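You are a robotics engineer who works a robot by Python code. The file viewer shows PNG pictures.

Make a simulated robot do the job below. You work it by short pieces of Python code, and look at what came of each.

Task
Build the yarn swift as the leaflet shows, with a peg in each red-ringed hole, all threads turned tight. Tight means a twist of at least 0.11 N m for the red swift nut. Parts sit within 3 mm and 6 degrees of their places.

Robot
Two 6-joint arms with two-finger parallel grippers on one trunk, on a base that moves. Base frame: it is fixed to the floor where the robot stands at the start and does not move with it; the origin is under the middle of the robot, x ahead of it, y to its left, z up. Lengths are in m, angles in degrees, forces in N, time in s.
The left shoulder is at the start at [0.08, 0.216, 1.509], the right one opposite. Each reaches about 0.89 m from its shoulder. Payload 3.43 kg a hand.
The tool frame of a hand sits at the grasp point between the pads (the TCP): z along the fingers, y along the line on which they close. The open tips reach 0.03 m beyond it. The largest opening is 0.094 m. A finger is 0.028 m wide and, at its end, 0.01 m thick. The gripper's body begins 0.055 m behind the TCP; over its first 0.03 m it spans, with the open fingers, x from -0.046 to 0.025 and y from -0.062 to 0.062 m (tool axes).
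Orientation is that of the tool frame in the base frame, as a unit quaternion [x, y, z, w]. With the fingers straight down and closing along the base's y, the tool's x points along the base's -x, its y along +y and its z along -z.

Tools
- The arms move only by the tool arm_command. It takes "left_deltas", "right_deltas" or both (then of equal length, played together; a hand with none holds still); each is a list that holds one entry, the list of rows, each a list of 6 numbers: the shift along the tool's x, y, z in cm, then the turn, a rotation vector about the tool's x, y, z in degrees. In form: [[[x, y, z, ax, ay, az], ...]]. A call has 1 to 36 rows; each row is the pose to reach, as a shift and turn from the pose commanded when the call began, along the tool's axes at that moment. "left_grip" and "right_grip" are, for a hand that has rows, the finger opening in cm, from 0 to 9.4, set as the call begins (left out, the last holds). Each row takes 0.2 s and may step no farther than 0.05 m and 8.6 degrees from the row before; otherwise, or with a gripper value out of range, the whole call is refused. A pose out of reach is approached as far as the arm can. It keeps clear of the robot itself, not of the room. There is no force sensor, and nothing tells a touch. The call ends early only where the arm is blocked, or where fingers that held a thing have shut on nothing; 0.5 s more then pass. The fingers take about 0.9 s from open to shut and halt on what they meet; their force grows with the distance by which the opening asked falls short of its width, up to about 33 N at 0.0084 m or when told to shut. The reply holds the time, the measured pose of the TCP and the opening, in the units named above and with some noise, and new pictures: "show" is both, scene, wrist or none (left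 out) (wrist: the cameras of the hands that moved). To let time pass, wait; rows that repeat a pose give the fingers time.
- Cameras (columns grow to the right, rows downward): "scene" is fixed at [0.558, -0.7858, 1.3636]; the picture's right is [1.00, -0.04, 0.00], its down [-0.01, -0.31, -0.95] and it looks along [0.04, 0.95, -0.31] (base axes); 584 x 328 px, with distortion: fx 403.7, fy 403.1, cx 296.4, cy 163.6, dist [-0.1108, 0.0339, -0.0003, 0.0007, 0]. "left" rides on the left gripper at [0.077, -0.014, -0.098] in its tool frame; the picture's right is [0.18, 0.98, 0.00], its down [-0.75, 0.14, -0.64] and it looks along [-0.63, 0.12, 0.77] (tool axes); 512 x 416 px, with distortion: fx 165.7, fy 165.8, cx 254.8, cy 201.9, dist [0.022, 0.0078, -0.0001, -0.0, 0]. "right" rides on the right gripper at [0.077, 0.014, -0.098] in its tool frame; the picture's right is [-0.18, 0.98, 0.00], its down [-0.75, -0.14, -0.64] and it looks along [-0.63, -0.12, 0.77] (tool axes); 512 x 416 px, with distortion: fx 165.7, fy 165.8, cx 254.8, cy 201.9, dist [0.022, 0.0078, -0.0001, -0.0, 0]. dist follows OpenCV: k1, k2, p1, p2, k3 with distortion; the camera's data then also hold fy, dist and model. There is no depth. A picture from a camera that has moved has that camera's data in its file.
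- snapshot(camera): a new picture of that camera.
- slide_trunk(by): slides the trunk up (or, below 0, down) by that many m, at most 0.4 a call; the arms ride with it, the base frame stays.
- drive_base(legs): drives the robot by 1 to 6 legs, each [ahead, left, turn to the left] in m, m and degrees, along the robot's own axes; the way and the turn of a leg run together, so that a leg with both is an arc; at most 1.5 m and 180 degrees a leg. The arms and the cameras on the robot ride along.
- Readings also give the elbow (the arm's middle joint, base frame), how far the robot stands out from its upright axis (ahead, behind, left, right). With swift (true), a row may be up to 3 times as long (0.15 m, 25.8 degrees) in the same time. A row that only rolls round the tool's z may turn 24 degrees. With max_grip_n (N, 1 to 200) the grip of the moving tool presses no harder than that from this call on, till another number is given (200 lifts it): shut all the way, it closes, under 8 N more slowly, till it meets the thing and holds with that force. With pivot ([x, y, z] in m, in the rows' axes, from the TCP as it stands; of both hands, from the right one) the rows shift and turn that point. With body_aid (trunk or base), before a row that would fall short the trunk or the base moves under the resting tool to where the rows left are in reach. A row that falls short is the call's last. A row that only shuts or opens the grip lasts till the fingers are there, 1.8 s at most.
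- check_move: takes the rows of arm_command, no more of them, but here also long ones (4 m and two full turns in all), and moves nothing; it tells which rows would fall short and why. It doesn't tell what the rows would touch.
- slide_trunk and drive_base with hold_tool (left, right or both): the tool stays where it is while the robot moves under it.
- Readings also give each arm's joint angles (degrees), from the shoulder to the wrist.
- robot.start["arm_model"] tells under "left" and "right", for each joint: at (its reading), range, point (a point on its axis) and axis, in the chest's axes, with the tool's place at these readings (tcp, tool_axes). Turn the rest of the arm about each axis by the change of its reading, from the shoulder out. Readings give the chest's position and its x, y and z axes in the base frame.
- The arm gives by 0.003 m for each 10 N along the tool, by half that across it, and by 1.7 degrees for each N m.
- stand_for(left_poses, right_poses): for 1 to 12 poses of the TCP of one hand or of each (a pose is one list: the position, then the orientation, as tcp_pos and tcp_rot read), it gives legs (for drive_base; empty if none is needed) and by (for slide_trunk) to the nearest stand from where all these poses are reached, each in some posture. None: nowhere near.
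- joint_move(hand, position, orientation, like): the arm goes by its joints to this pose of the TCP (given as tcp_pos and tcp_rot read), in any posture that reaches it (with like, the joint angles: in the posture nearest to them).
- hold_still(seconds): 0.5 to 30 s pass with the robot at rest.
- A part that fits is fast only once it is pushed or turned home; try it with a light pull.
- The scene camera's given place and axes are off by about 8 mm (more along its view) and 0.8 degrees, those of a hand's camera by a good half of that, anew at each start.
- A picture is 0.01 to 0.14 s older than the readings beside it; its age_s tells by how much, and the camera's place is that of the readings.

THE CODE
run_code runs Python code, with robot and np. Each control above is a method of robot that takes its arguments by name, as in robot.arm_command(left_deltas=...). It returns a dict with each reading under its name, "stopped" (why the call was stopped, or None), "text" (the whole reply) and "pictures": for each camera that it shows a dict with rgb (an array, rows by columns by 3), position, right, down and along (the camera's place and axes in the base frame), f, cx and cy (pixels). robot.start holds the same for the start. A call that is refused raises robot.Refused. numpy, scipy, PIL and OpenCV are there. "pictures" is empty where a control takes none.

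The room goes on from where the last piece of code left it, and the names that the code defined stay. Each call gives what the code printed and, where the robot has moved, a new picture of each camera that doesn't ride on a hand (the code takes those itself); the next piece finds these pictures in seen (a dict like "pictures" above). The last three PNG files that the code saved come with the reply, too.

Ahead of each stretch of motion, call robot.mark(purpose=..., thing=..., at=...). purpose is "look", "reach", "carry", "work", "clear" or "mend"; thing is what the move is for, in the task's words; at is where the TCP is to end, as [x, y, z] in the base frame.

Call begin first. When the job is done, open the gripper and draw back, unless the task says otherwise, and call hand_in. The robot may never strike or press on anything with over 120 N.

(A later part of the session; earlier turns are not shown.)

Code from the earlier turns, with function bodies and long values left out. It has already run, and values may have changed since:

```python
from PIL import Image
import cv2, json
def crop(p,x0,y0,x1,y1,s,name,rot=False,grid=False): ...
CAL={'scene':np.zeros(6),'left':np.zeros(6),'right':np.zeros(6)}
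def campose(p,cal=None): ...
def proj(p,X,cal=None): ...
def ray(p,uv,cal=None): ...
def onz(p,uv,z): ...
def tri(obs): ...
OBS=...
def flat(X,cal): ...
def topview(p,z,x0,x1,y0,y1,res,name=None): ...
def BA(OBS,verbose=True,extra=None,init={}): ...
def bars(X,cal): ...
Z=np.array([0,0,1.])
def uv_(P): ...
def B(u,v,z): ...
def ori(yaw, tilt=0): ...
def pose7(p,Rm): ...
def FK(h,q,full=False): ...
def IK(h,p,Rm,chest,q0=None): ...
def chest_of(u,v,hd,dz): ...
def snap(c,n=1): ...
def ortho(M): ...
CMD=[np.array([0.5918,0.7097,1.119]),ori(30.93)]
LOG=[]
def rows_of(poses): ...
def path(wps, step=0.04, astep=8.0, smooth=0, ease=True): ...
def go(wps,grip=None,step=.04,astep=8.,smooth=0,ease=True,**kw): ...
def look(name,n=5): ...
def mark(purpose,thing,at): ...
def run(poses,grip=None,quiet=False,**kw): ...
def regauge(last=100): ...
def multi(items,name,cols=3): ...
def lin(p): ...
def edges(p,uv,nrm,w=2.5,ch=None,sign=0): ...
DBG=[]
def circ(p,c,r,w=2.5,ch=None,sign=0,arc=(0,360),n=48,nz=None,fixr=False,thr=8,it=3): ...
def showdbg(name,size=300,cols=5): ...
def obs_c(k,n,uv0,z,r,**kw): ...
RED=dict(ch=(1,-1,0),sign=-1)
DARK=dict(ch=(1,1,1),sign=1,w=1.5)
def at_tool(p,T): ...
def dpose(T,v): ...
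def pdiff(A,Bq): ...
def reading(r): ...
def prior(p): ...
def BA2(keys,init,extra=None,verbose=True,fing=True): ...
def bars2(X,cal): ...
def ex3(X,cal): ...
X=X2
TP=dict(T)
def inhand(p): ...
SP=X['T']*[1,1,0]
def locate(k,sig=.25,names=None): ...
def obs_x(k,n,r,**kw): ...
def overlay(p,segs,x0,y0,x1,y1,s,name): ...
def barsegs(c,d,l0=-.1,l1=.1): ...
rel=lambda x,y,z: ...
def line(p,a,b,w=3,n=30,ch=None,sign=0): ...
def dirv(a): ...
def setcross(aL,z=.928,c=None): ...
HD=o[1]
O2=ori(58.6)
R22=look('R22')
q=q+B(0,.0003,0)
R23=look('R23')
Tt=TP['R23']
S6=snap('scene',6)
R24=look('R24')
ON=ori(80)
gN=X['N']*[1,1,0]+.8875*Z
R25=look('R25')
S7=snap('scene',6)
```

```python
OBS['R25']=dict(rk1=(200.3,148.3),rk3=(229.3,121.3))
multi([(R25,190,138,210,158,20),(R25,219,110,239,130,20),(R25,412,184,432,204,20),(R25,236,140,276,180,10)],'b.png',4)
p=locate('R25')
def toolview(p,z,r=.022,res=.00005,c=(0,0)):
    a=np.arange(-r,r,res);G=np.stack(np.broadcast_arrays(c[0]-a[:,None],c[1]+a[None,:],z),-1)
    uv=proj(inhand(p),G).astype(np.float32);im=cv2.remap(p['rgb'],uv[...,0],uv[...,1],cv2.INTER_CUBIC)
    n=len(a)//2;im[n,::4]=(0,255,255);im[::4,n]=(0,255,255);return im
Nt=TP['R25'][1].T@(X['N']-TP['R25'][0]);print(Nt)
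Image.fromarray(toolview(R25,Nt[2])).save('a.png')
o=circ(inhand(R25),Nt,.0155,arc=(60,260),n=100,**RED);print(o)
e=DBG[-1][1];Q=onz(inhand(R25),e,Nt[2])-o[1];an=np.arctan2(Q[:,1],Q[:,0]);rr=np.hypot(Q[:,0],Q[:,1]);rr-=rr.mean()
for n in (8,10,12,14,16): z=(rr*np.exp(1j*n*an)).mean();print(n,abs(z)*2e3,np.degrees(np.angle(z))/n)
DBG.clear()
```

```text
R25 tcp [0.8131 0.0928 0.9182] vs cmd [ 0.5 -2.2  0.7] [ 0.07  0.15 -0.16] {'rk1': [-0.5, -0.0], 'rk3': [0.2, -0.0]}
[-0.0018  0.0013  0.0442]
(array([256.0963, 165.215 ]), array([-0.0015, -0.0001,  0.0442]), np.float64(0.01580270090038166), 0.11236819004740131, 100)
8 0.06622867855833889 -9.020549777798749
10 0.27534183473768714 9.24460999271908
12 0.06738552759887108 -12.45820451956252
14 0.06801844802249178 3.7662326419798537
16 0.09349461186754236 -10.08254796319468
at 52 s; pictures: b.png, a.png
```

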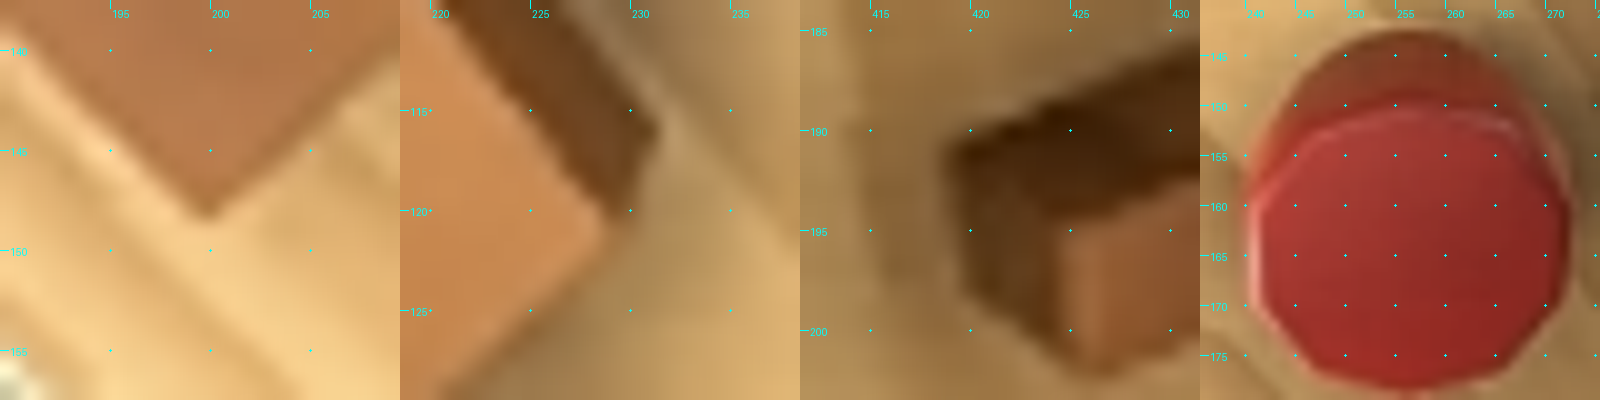

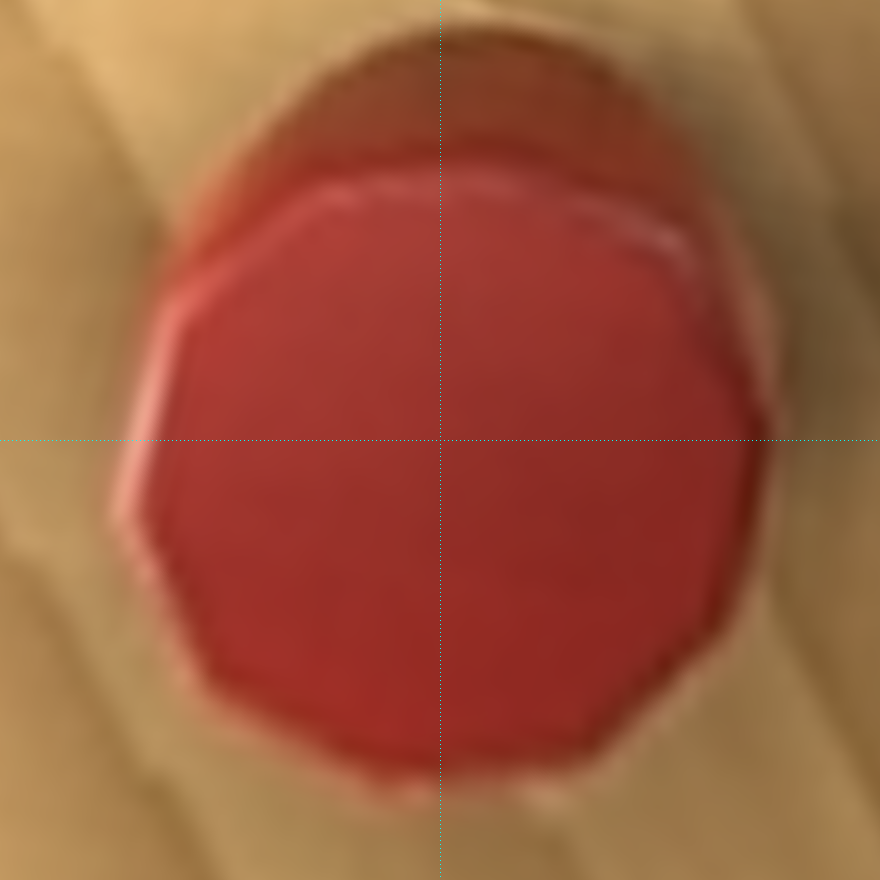

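```python
g=CMD[0]+ON@np.array([-.0011,0,.0305]);ON2=ori(70.7)
mark('reach','red swift nut',g)
run([(g+.021*Z,ori(75.5)),(g+.010*Z,ori(72)),(g+.003*Z,ON2),(g,ON2)],grip=4.3)
R26=look('R26')
o=circ(inhand(R26),(0,0,.0137),.0157,arc=(90,235),n=100,**RED);print(o)
o=circ(inhand(R26),(0,0,.038),.013,arc=(-70,40),n=60,**RED);print(o)
showdbg('b.png',400)
Image.fromarray(toolview(R26,.0137,r=.028)).save('a.png')
```

```text
t 53.0 cmd uvz [0.8131 0.096  0.887 ] err mm uvz [ 0.6 -1.2  0.8] rot [-0.07 -0.14 -0.08] w 0.0429 q [22.2, 16.0, 0.0, 66.6, 0.0, -82.5, -62.0] chz 1.5082
R26 cam-implied err [-1.2 -0.1  0.4] [-0.03 -0.17  0.02]
(array([255.2561, 182.0547]), array([-0.0009, -0.0009,  0.0137]), np.float64(0.014891240018452883), 0.19833336674271845, 92)
(array([255.2812, 170.1501]), array([-0.0033, -0.0012,  0.038 ]), np.float64(0.01566358839218902), 0.1487799913655094, 60)
at 53 s; pictures: scene, b.png, a.png
```

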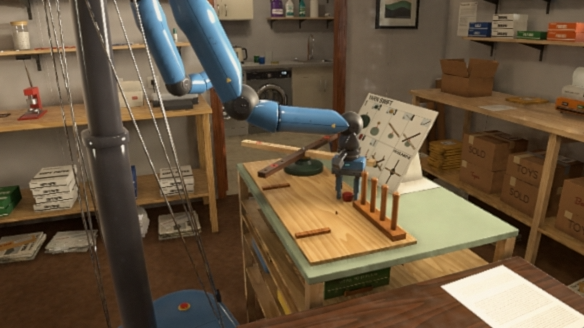

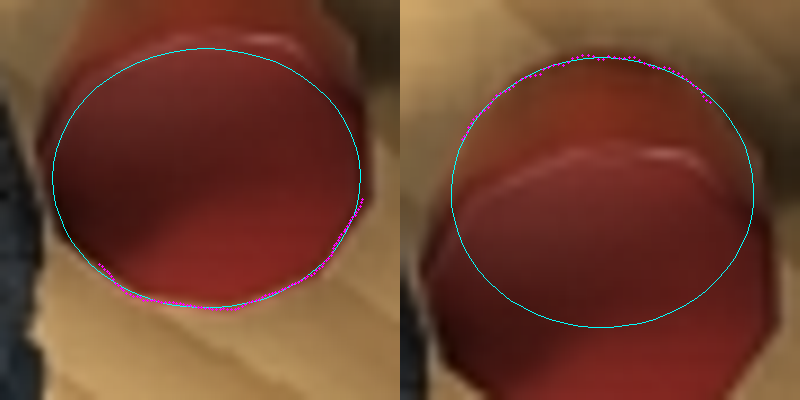

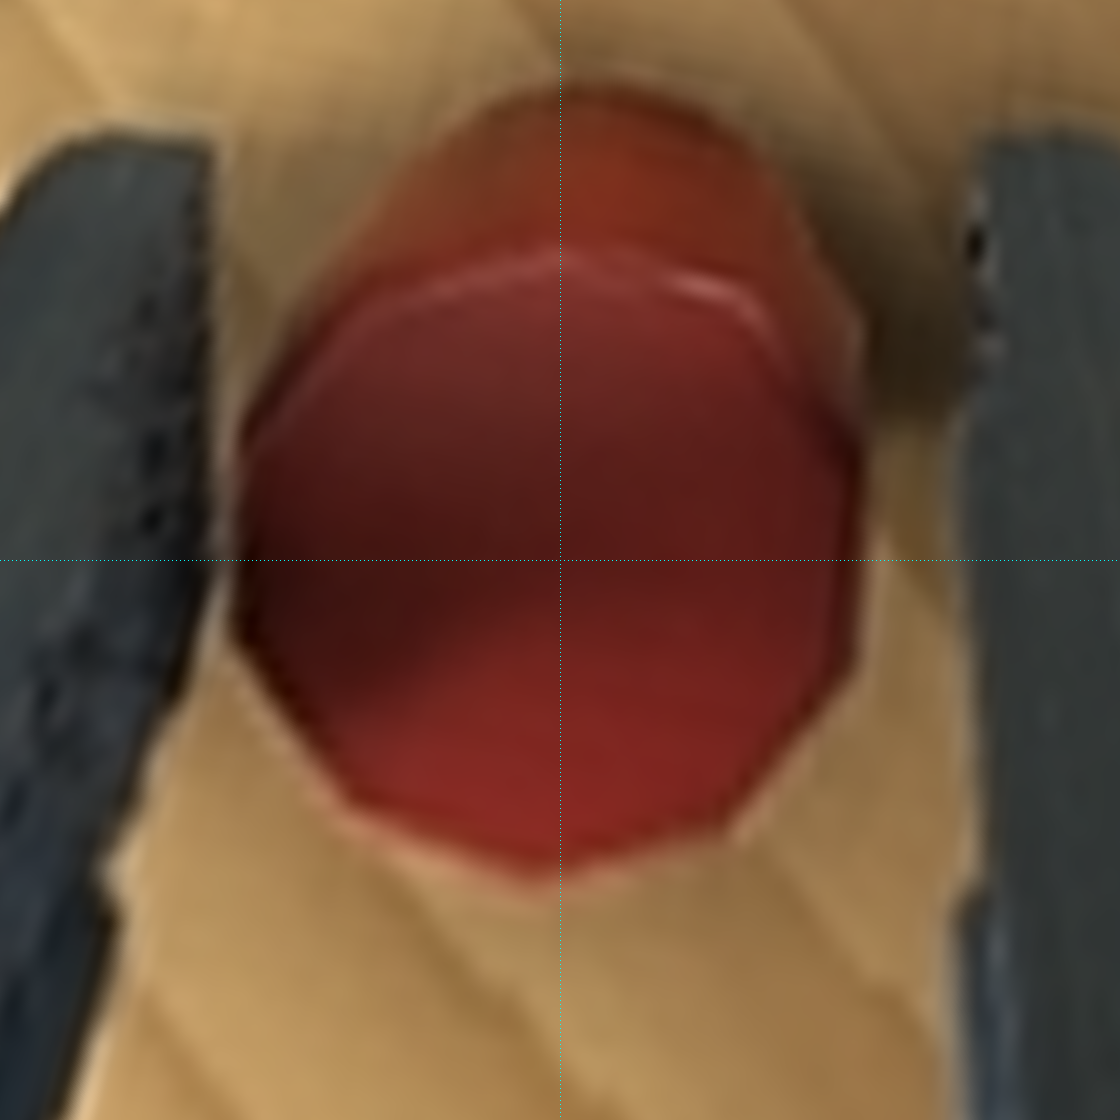

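```python
g=g+ON2@np.array([-.0002,-.0004,0])
run([(g,ON2)],grip=0,max_grip_n=14);LOG[-1]['free']=False
R27=look('R27');R27['free']=False
mark('carry','red swift nut',SP+.975*Z)
go([(g+.02*Z,ON2,.012),(g+B(0,.015,.075),ori(76),.03),(B(.80,.22,1.005),ori(130)),(SP+1.014*Z,ori(210))],smooth=.9,astep=8.4)
R28=look('R28')
crop(R28,0,0,512,300,3,'a.png',grid=20)
Image.fromarray(np.hstack([toolview(R27,.0137,r=.028,res=.00008),toolview(R28,.0137,r=.028,res=.00008)])).save('b.png')
```

```text
t 54.2 cmd uvz [0.8135 0.0959 0.887 ] err mm uvz [ 0.6 -1.2  1.2] rot [-0.07 -0.14 -0.08] w 0.0326 q [22.2, 16.2, 0.0, 66.4, -0.1, -82.5, -62.0] chz 1.5082
R27 cam-implied err [-1.4  0.5 -0.3] [-0.07 -0.05 -0.08]
t 58.9 cmd uvz [0.7828 0.4097 1.014 ] err mm uvz [-0.1  1.1  0.8] rot [-0.11  0.    0.02] w 0.0326 q [-17.4, 20.7, 0.0, 82.7, -0.2, -103.4, -161.8] chz 1.5082
R28 cam-implied err [-0.8  0.3  1.4] [-0.09 -0.1   0.05]
at 59 s; pictures: scene, a.png, b.png
```

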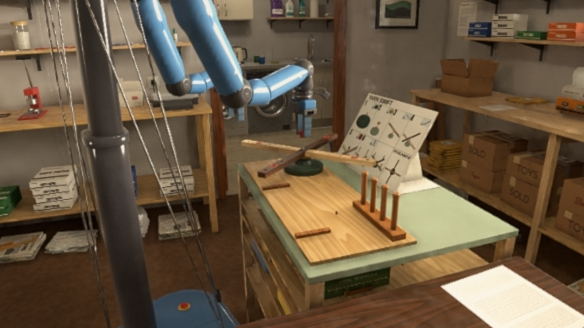

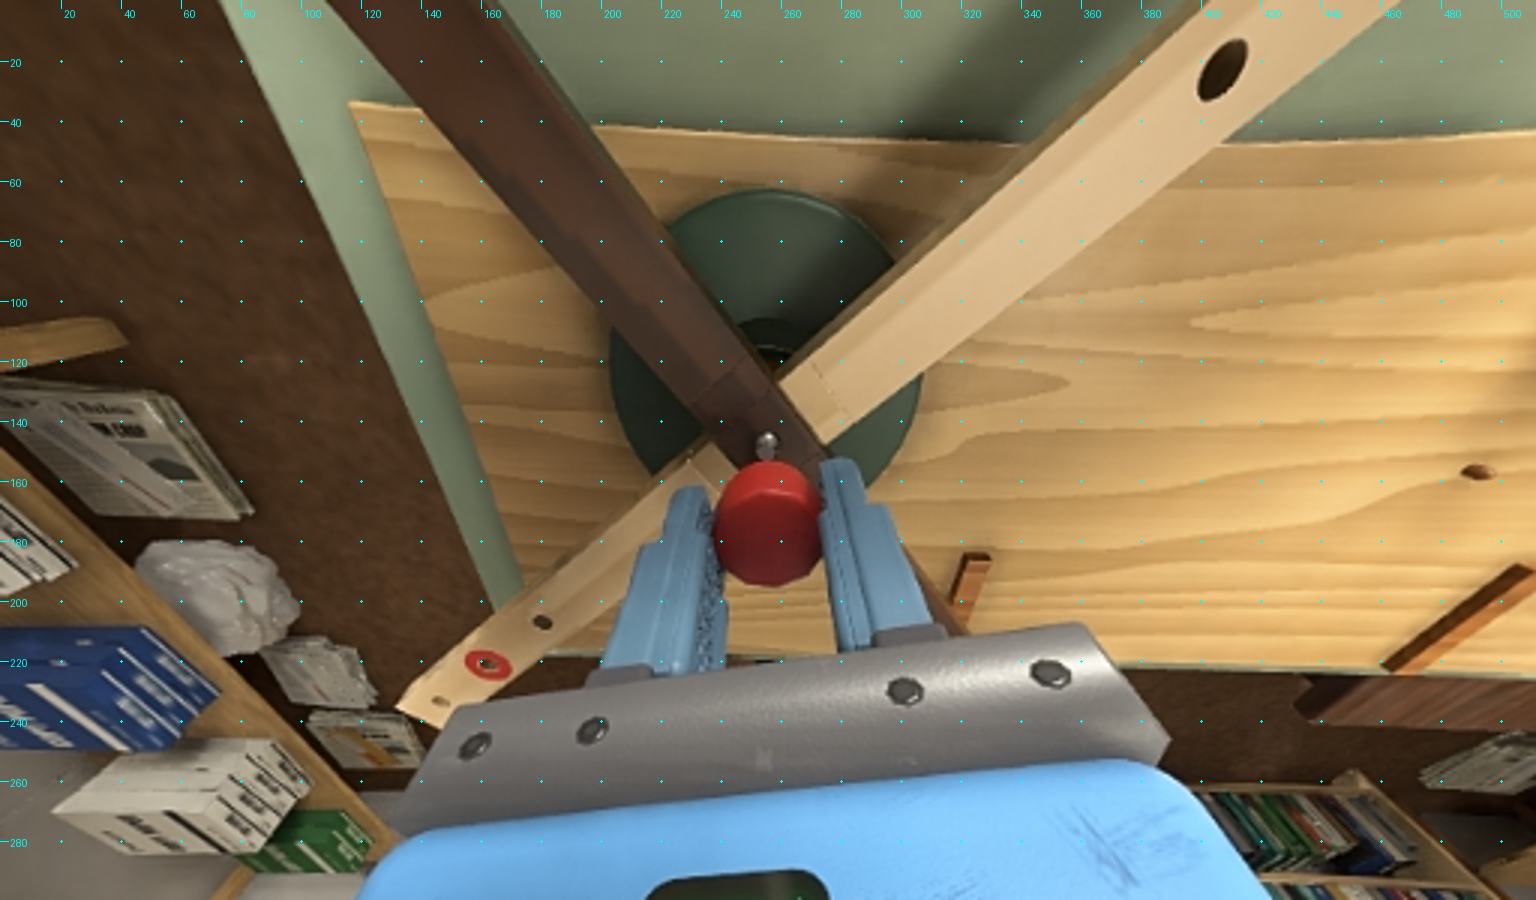

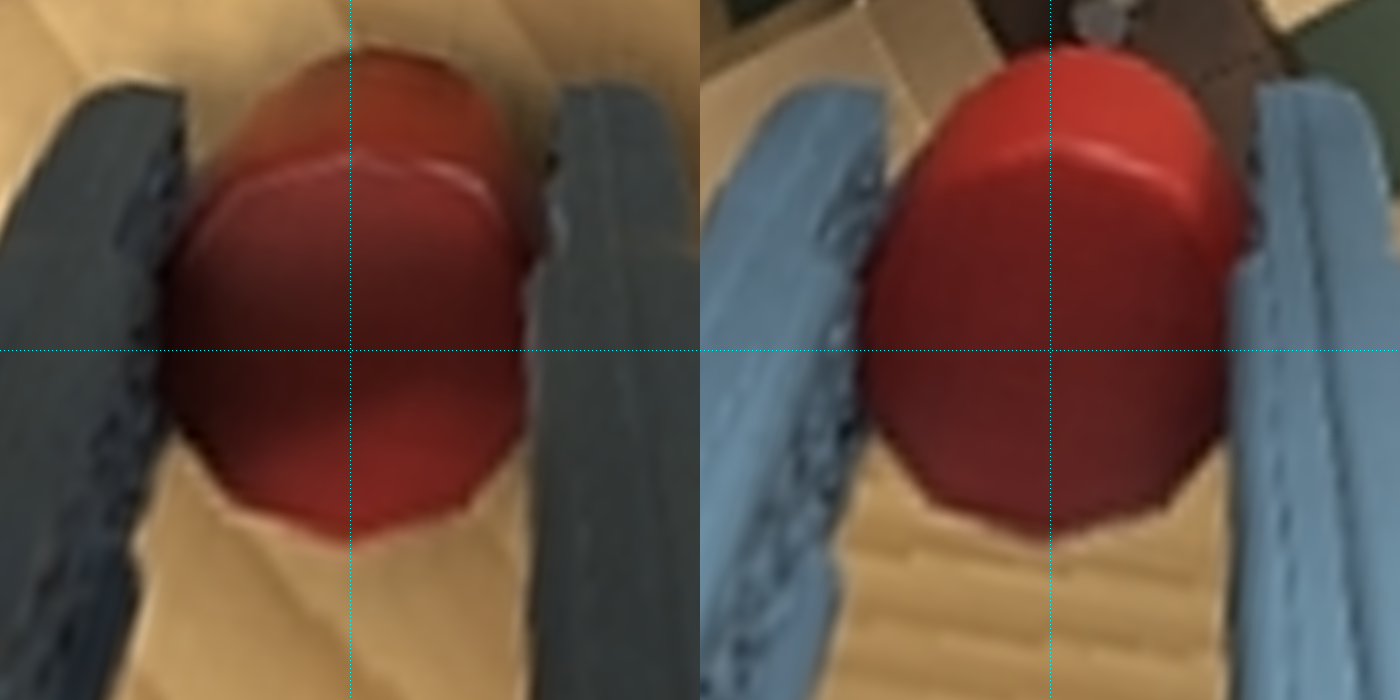

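```python
setcross(148.7,.9283);X['T']=SP+.938*Z
for n in ['lp1','lm1','lm3']: obs_x('R24',n,.0048,**DARK)
for n in ['lp2','lm2']: obs_x('R24',n,.0123,**RED)
OBS['R24']['f1']=(53.3,182.0)
p=locate('R24')
for n in ['lp1','lm1']: obs_x('R28',n,.0048,**DARK)
obs_x('R28','lp2',.0123,**RED);obs_x('R28','BT',.0739,arc=[(95,135),(265,305)],ch=(1,0,0),sign=1)
showdbg('b.png')
multi([(R28,245,137,265,157,25),(R28,106,23,126,43,25)],'a.png')
OBS['R28']['bc3']=(115.5,33.3)
p=locate('R28');print(proj(p,X['T']),proj(p,SP+.9283*Z))
```

```text
R24 lp1 [431.22 154.54] [0.6846 0.52   0.9283] d 9.56 0.02 48
R24 lm1 [173.61 180.23] [0.88   0.2975 0.9283] d 9.62 0.09 48
R24 lm3 [ 97.79 187.01] [0.9452 0.2233 0.9283] d 9.49 0.1 48
R24 lp2 [487.82 148.36] [0.6518 0.5577 0.9283] d 24.22 0.03 48
R24 lm2 [135.6  183.88] [0.913  0.2604 0.9283] d 24.13 0.05 48
R24 tcp [0.7897 0.3605 1.0032] vs cmd [-0.3  0.5  3.2] [-0.28 -0.14  0.21] {'lp1': [0.1, -0.1], 'lm1': [-0.1, 0.5], 'lm3': [0.3, 0.6], 'lp2': [-0.0, -0.4], 'lm2': [0.1, 0.3], 'f1': [-0.2, -1.3]}
R28 lp1 [180.48 207.05] [0.684  0.5218 0.9283] d 9.47 0.09 48
R28 lm1 [406.86  23.25] [0.8801 0.2983 0.9283] d 9.85 0.09 48
R28 lp2 [162.36 221.43] [0.6509 0.5594 0.9283] d 24.08 0.1 48
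R28 BT [254.98 131.29] [0.7817 0.4106 0.8696] d 147.39 0.09 30
R28 tcp [0.7845 0.4094 1.0157] vs cmd [ 1.6 -0.3  1.7] [-0.04 -0.01  0.18] {'lp1': [0.1, 0.7], 'lm1': [-0.3, -0.4], 'lp2': [0.3, 0.5], 'BT': [0.1, 0.4], 'bc3': [0.2, -0.5]}
[255.2814 151.2537] [255.2454 147.8408]
at 59 s; pictures: b.png, a.png
```

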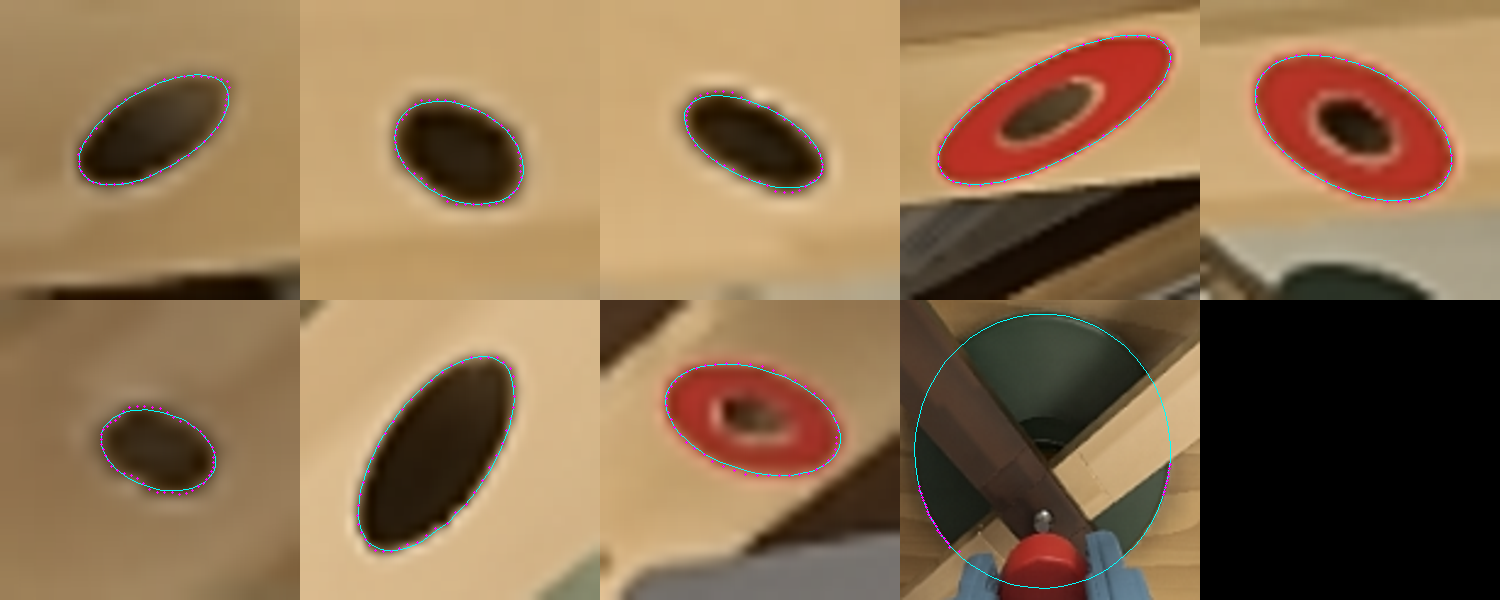

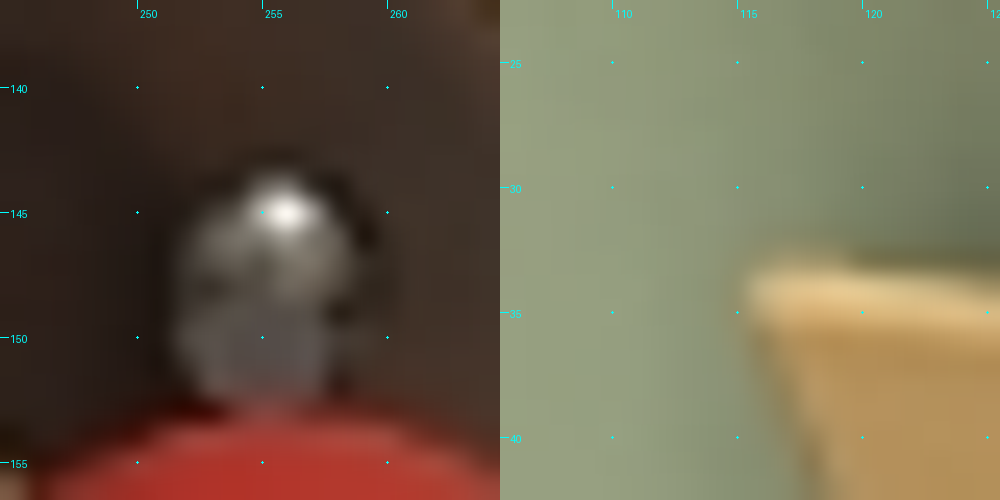

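```python
OBS['R28']['T']=(255.1,150.9);OBS['R24'].pop('f1');OBS['R25'].update(rk1=(199.9,148.7),rk3=(229.3,121.2),rk4=(231.7,115.8),N=(256.1,165.2),bt1=(424.3,195.0),bt2=(426.0,202.9))
OBS['R10']['T']=(255.7,192.3);OBS['R10']['W2']=(255.8,173.83)
def ex4(X,cal):
    c=(X['lp1']+X['lm1'])/2;d=(X['lp1']-X['lm1'])/.3
    r=np.r_[X['lp2']-c-.2*d,X['lm2']-c+.2*d,X['lm3']-c+.25*d,np.linalg.norm(X['lp1']-X['lm1'])-.3,np.linalg.norm(X['Lp3']-X['Lm3'])-.5]/.0002
    return np.r_[ex3(X,cal),r,(c-X['T'])[:2]/.0005,(X['W2']-X['T'])[:2]/.0003,(X['Lc']+.009*Z-(X['Lp1']+X['Lm1'])/2)/.0004]
regauge()
init={n:v for n,v in X.items() if n[0]!='d' and n!='lp3'};init['Dc']=B(.6452,.2162,.8765)
KEYS=['S0','L0','R0','R1','R2','R3','R4','R5','R7','R8','R10','R11','R12','R15','R18','R24','R25','R28']
import time;t0=time.time()
cal,T,X2=BA2(KEYS,init,ex4,verbose=['BT','H2','T','W','W2','N','lp1','lp2','lm1','lm2','lm3','bc3','rk1','rk3','bt1','peg1','peg2']);print(time.time()-t0)
```

```text
regauge [ 0.3206 -0.1703  0.7311] [-0.0064 -0.0154  0.0405] rms [1.133  0.8595 0.8926 0.1335 0.1413 0.1326]
scene [  2.94     9.5369 -13.7904] [-0.5682 -0.7366  0.4171] sd [2.0028 2.5018 2.5434] [0.1063 0.0872 0.1254]
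left [ 0.3704  1.0272 -3.2341] [0.2774 0.2956 0.3109] sd [0.7544 1.3327 0.5985] [0.2687 0.1032 0.0844]
right [-0.4692  4.4585 -4.3151] [-0.4194 -0.2149  0.3803] sd [0.1871 0.5338 0.5295] [0.0918 0.0556 0.0481]
fing [ 0.0138  0.0007  0.0301  0.0237 -0.0618  0.0217  0.0394] [ 0.2 -0.   0.6 -0.1 -0.3  0.1 -0.2  0.1 -0.3  0.3  0.1  0.2  0.  -0.  -0.2 -0.   0.  -0.1 -0.   0.1 -0.  -0.1  0.   0. ]
R1 vs cmd [-0.2  1.2 -0.1] [ 0.31  0.15 -0.02]
R2 vs cmd [-0.   0.9 -1.4] [-0.1  -0.08 -0.  ]
R3 vs cmd [ 0.3 -0.2 -0.1] [-0.04  0.11 -0.01]
R4 vs cmd [-0.9 -0.3 -0.6] [ 0.02 -0.05 -0.03]
R5 vs cmd [ 0.8 -0.2  0.1] [-0.03 -0.03 -0.05]
R7 vs cmd [1.1 0.5 0.9] [ 0.09 -0.03  0.2 ]
R8 vs cmd [ 0.7 -0.7 -0.3] [0.08 0.02 0.13]
R10 vs cmd [ 0.1 -0.   3. ] [0.   0.05 0.12]
R11 vs cmd [-2.1 -0.7  0.5] [-0.07 -0.11  0.1 ]
R12 vs cmd [-0.4 -0.3 -0.3] [-0.    0.04  0.1 ]
R15 vs cmd [ 0.3 -0.5 -0.4] [ 0.04  0.09 -0.09]
R18 vs cmd [0.6 0.9 0.5] [-0.16  0.06 -0.07]
R24 vs cmd [-0.1  0.7  0.9] [-0.19 -0.08 -0.04]
R25 vs cmd [-0.2 -0.8 -0.1] [ 0.1   0.18 -0.26]
R28 vs cmd [-0.3  0.1  0.1] [-0.05 -0.02  0.02]
R0 vs cmd [1.6 0.4 0.4] [-0.01 -0.01  0.03]
BT [0.7823 0.41   0.8696] sd [0.2 0.3 0.9] {'R1': (0.2, 0.2), 'R2': (-0.1, -0.1), 'R7': (0.0, 0.1), 'R8': (0.0, 0.0), 'R10': (-0.0, 0.2), 'R15': (0.1, -0.1), 'R18': (0.5, -0.1), 'R28': (0.1, 0.2)}
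H2 [0.7822 0.4101 0.9012] sd [0.3 0.3 0.9] {'S0': (0.3, -0.1), 'R1': (0.1, -0.5), 'R2': (-0.0, 0.6), 'R7': (0.0, -0.2)}
N [0.8128 0.0949 0.8741] sd [0.4 0.4 0.9] {'S0': (0.0, 0.1), 'R0': (-0.1, 0.7), 'R2': (0.1, 0.2), 'R25': (0.3, -0.1)}
T [0.7822 0.41   0.9364] sd [0.2 0.3 0.8] {'S0': (-0.1, -0.2), 'R1': (-0.1, 0.3), 'R2': (0.1, -0.2), 'R7': (0.2, 0.0), 'R10': (0.0, -0.3), 'R18': (-0.7, 0.2), 'R28': (0.3, -0.3)}
W [ 0.7236 -0.1185  0.858 ] sd [0.4 0.4 0.8] {'S0': (-0.1, 0.1), 'L0': (0.2, -0.1), 'R0': (0.2, 0.1), 'R2': (-0.1, -0.1), 'R3': (0.1, 0.0), 'R4': (0.0, 0.1), 'R5': (-0.1, 0.0)}
W2 [0.7822 0.41   0.9094] sd [0.3 0.3 0.9] {'R10': (-0.2, -0.1), 'R11': (0.1, 0.1), 'R15': (-0.1, 0.1)}
bc3 [0.872  0.5683 0.8501] sd [0.4 0.6 0.9] {'R1': (-0.0, -0.3), 'R2': (-0.1, -0.1), 'R15': (-0.1, -0.1), 'R28': (-0.2, 0.1)}
bt1 [0.6827 0.2619 0.8592] sd [0.3 0.3 0.8] {'R1': (0.1, -0.7), 'R2': (-0.1, 0.2), 'R25': (-0.1, 0.3)}
lm1 [0.8814 0.2969 0.927 ] sd [0.3 0.4 0.8] {'R24': (-0.0, 0.1), 'R28': (-0.0, -0.0)}
lm2 [0.9144 0.2594 0.927 ] sd [0.4 0.4 0.9] {'R24': (0.0, -0.1)}
lm3 [0.9474 0.2218 0.9269] sd [0.4 0.5 0.9] {'R24': (-0.0, 0.0)}
lp1 [0.6834 0.5223 0.9272] sd [0.4 0.4 0.8] {'R24': (0.2, 0.1), 'R28': (-0.0, 0.0)}
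lp2 [0.6504 0.56   0.9274] sd [0.4 0.4 0.8] {'R24': (-0.1, -0.0), 'R28': (0.1, -0.1)}
peg1 [ 0.8274 -0.1439  0.9669] sd [0.9 0.9 1. ] {'S0': (-0.0, 0.1), 'L0': (0.0, 0.1)}
peg2 [ 0.8277 -0.0886  0.9668] sd [0.9 0.9 1. ] {'S0': (0.1, -0.1), 'L0': (-0.0, -0.1)}
rk1 [0.8465 0.0502 0.868 ] sd [0.4 0.4 0.8] {'R1': (-0.0, -0.0), 'R2': (0.1, -0.1), 'R3': (0.7, 0.3), 'R4': (-0.0, -0.3), 'R25': (-0.2, -0.1)}
rk3 [0.8076 0.0503 0.8677] sd [0.4 0.4 0.8] {'R3': (-0.1, -0.2), 'R4': (0.1, 0.1), 'R25': (-0.0, 0.0)}
4.752755165100098
at 59 s; pictures: none, as the robot has not moved
```

```python
CAL.update(cal);X.update(X2);TP.update(T);SP=X['T']*[1,1,0]
ph=inhand(R28);NH=(onz(ph,(252.6,164.8),.0137)+onz(ph,(258,195.2),.0137))/2
o=circ(ph,(0.0007,0,.0137),.0155,arc=(125,200),n=60,fixr=True,**RED);print(o[1]);DBG.clear()
NH=np.array([.0007,0,0])
O3=ori(210);q=SP-O3@NH+B(.0002,0,0)
run([(q+z*Z,O3) for z in (1.005,.992,.983,.9785)])
def look_n(name,free=False):
    p=look(name);p['free']=free;LOG[-1]['free']=free;OBS[name]={};pp=at_tool(p,prior(p)[0])
    return p
R29=look_n('R29',True)
for n in ['lp1','lm1']: obs_x('R29',n,.0048,**DARK)
obs_x('R29','BT',.0739,arc=[(85,125),(262,290)],ch=(1,0,0),sign=1)
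showdbg('b.png')
p=locate('R29');Tt=TP['R29'];print('nut-spindle',uv_(Tt[0]+Tt[1]@(NH+[0,0,.038])-X['T'])*1e3)
crop(R29,0,0,512,300,3,'a.png',grid=20)
```

```text
[ 0.002  -0.0008  0.0137]
t 60.1 cmd uvz [0.7817 0.4098 0.9785] err mm uvz [-0.6 -0.5  0.2] rot [-0.   -0.11 -0.09] w 0.0326 q [-17.4, 20.2, 0.0, 76.9, -0.2, -97.0, -161.7] chz 1.5082
R29 cam-implied err [-0.2 -0.6 -0.9] [-0.16 -0.07 -0.11]
R29 lp1 [171.   224.69] [0.6829 0.5228 0.9272] d 9.34 0.09 48
R29 lm1 [451.66   8.69] [0.8807 0.297  0.927 ] d 9.99 0.09 32
R29 BT [254.7  139.84] [0.7823 0.4105 0.8696] d 147.97 0.09 35
R29 tcp [0.7821 0.4092 0.9783] vs cmd [ 0.3 -0.6 -0.2] [-0.07 -0.05 -0.01] {'lp1': [0.0, -0.1], 'lm1': [-0.1, -0.1], 'BT': [0.1, 0.4]}
nut-spindle [ 0.5729 -0.6378  3.9675]
at 60 s; pictures: scene, b.png, a.png
```

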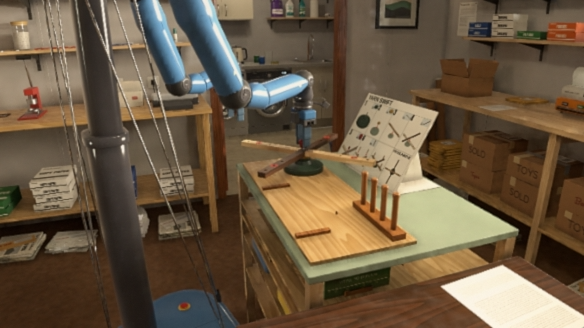

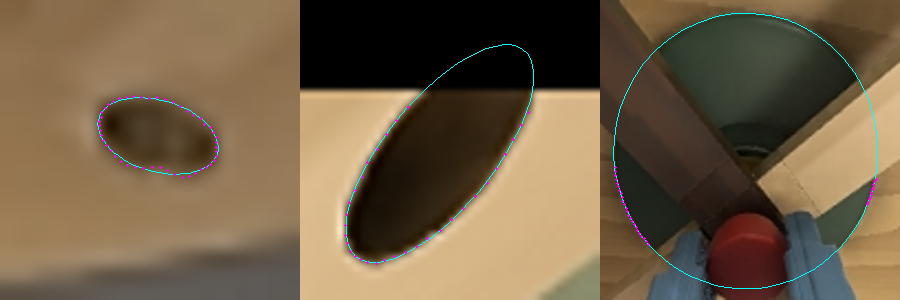

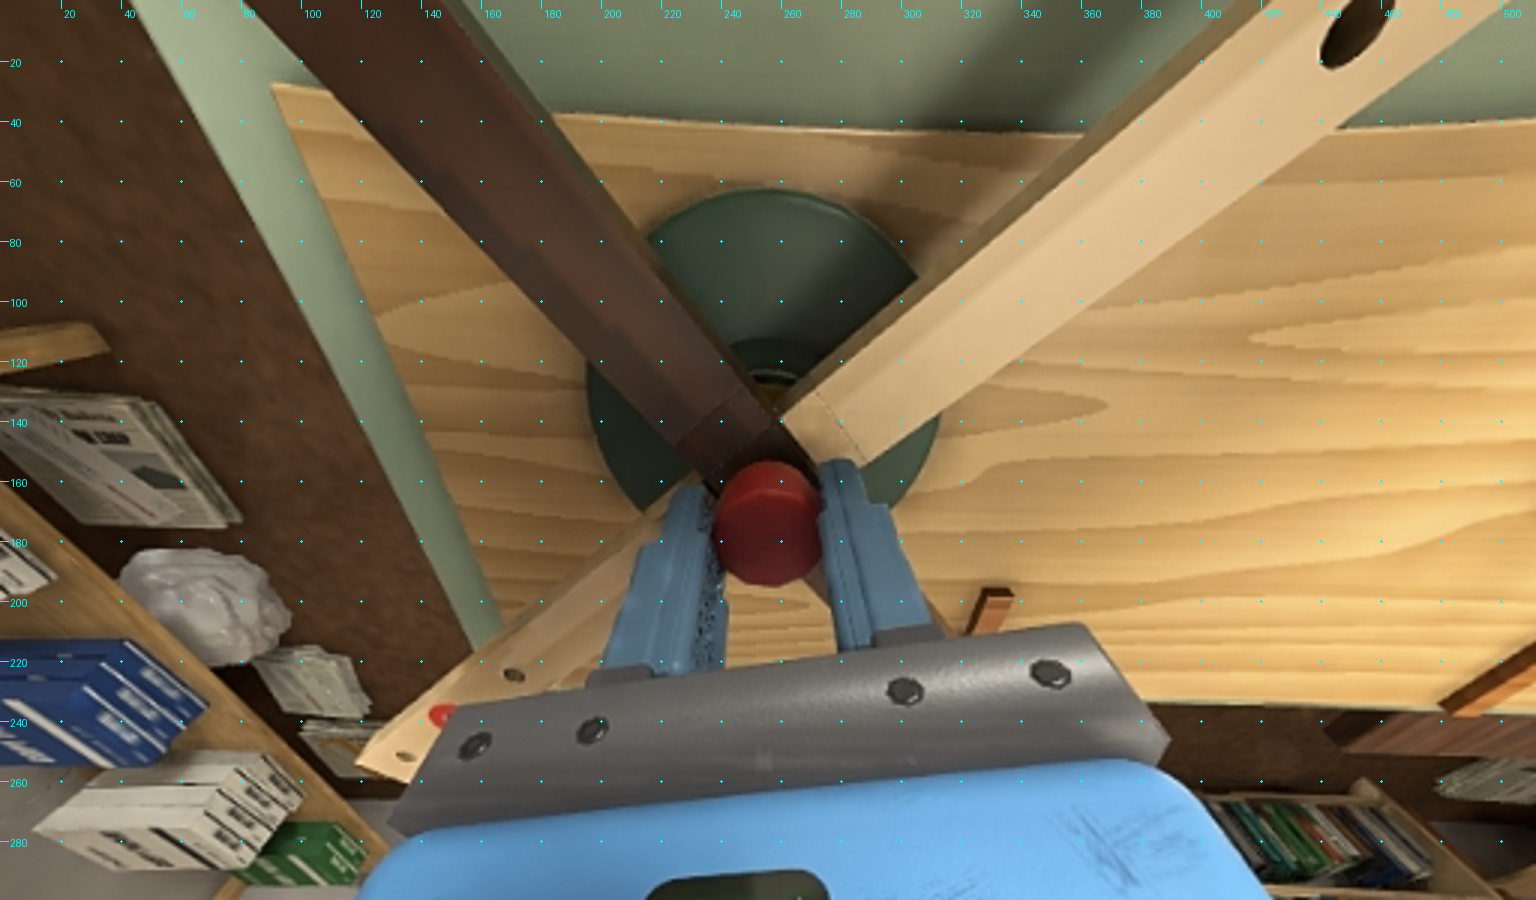

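```python
q=q+B(-.0004,.0004,0)
run([(q+z*Z,O3) for z in (.976,.9735,.9715,.9695)])
R30=look_n('R30')
obs_x('R30','lp1',.0048,**DARK);obs_x('R30','lm1',.0048,fixr=True,**DARK)
obs_x('R30','BT',.0739,arc=[(85,125),(262,290)],ch=(1,0,0),sign=1);DBG.clear()
p=locate('R30');Tt=TP['R30'];print('nut-spindle',uv_(Tt[0]+Tt[1]@(NH+[0,0,.038])-X['T'])*1e3)
multi([(R29,215,125,295,205,10),(R30,215,125,295,205,10)],'a.png')
```

```text
t 61.1 cmd uvz [0.7813 0.4102 0.9695] err mm uvz [1.4 0.1 1.2] rot [-0.12 -0.11 -0.09] w 0.0326 q [-17.5, 20.3, 0.0, 75.4, -0.2, -95.6, -161.5] chz 1.5083
R30 cam-implied err [0.7 0.  0.8] [-0.04 -0.09 -0.05]
R30 lp1 [169.18 228.77] [0.6846 0.5227 0.9272] d 9.04 0.1 48
R30 lm1 [465.4    5.11] [0.8814 0.2974 0.927 ] d 9.6 0.11 28
R30 BT [255.35 142.15] [0.7832 0.4105 0.8696] d 147.55 0.09 34
R30 tcp [0.7821 0.4099 0.971 ] vs cmd [ 0.8 -0.3  1.5] [-0.08 -0.07  0.04] {'lp1': [0.1, 0.0], 'lm1': [-0.1, -0.1], 'BT': [0.0, 0.4]}
nut-spindle [ 0.6086  0.0109 -3.4018]
at 61 s; pictures: scene, a.png
```

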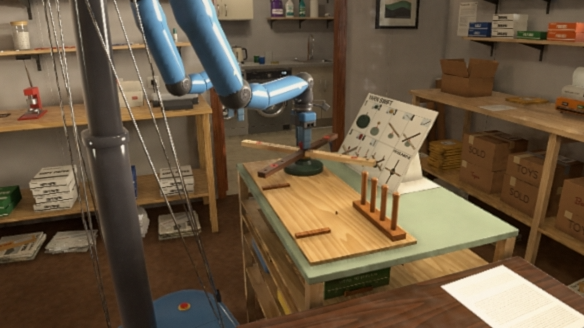

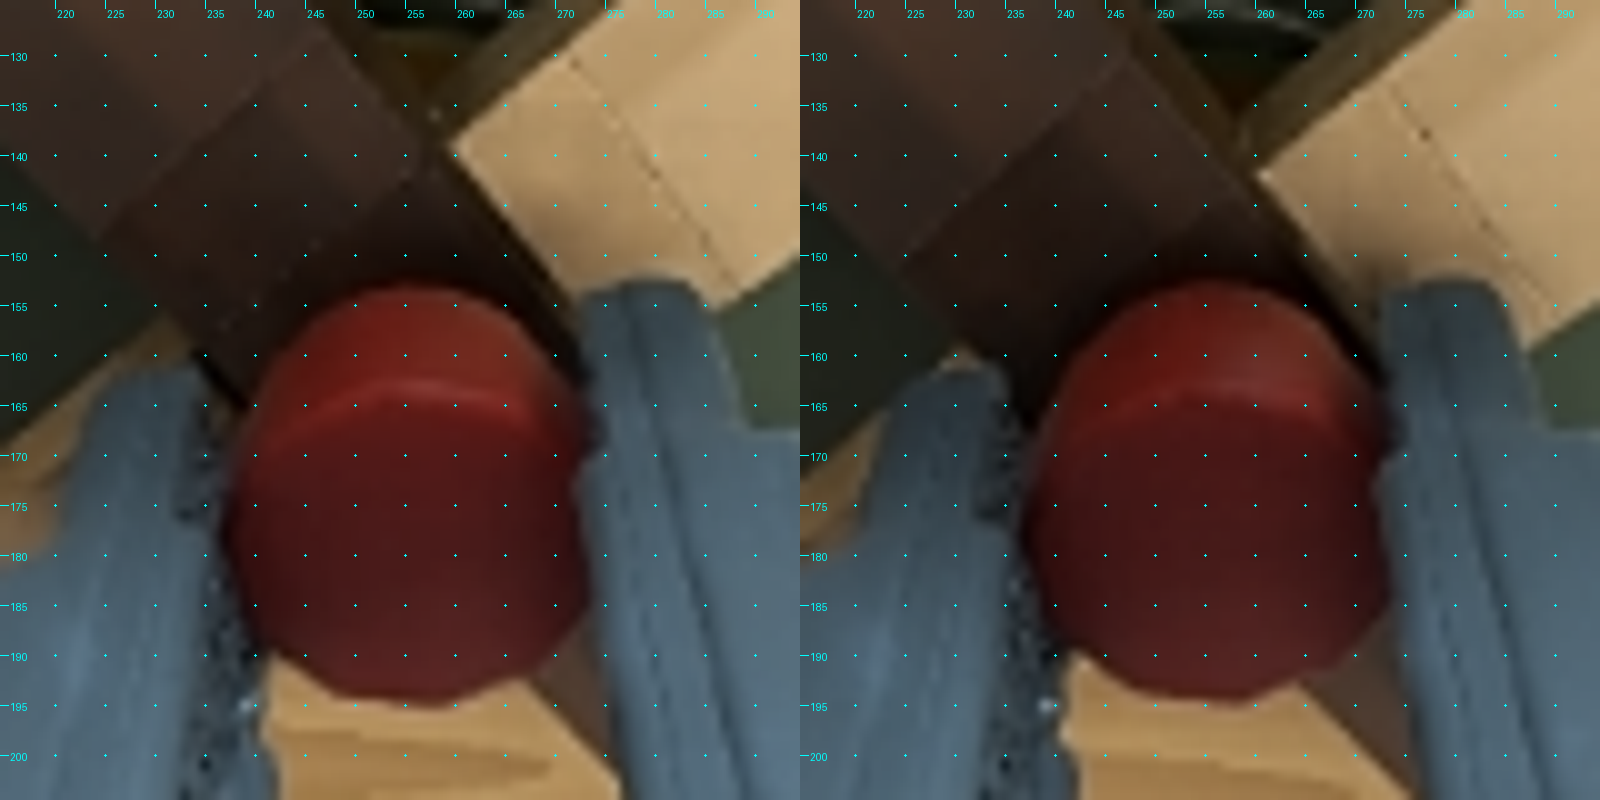

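```python
AX=q+O3@NH*0.7;AX[2]=0;NHe=NH*.7
def turn(y0,y1,z0,z1,n,**kw):
    ps=[(AX-ori(y)@NHe+z*Z,ori(y)) for y,z in zip(np.linspace(y0,y1,n+1)[1:],np.linspace(z0,z1,n+1)[1:])]
    return run(ps,**kw)
mark('work','red swift nut',AX+.9655*Z)
try: turn(210,58,.9690,.9682,8)
except robot.Refused as e: print('refused',e)
R31=look_n('R31')
for n in ['lp1','lm1','lm3']: obs_x('R31',n,.0048,**DARK)
for n in ['lm2']: obs_x('R31',n,.0123,**RED)
showdbg('b.png')
p=locate('R31');Tt=TP['R31'];print('nut-spindle',uv_(Tt[0]+Tt[1]@(NH+[0,0,.038])-X['T'])*1e3)
crop(R31,0,0,512,300,3,'a.png',grid=20)
multi([(R30,215,125,295,205,10),(R31,215,125,295,205,10)],'c.png')
```

```text
t 63.2 cmd uvz [0.7822 0.4107 0.9682] err mm uvz [0.9 0.4 2. ] rot [ 0.07 -0.34 -0.  ] w 0.0326 q [-17.4, 20.3, 0.0, 75.3, 0.0, -95.2, -9.7] chz 1.5082
R31 cam-implied err [-0.2 -0.1  3.1] [ 0.12 -0.36  0.04]
R31 lp1 [432.26 130.64] [0.6835 0.5228 0.9272] d 9.77 0.1 48
R31 lm1 [118.22 188.88] [0.8827 0.2968 0.927 ] d 9.8 0.09 48
R31 lm3 [ 34.12 202.82] [0.9495 0.221  0.9269] d 9.77 0.09 48
R31 lm2 [ 75.86 196.12] [0.9164 0.2587 0.927 ] d 24.68 0.08 48
R31 tcp [0.7822 0.4107 0.9701] vs cmd [0.  0.  1.9] [ 0.14 -0.31 -0.03] {'lp1': [0.0, 0.1], 'lm1': [-0.2, -0.0], 'lm3': [0.0, -0.0], 'lm2': [0.1, -0.1]}
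nut-spindle [-0.3239  0.3216 -4.2919]
at 63 s; pictures: scene, b.png, a.png, c.png
```

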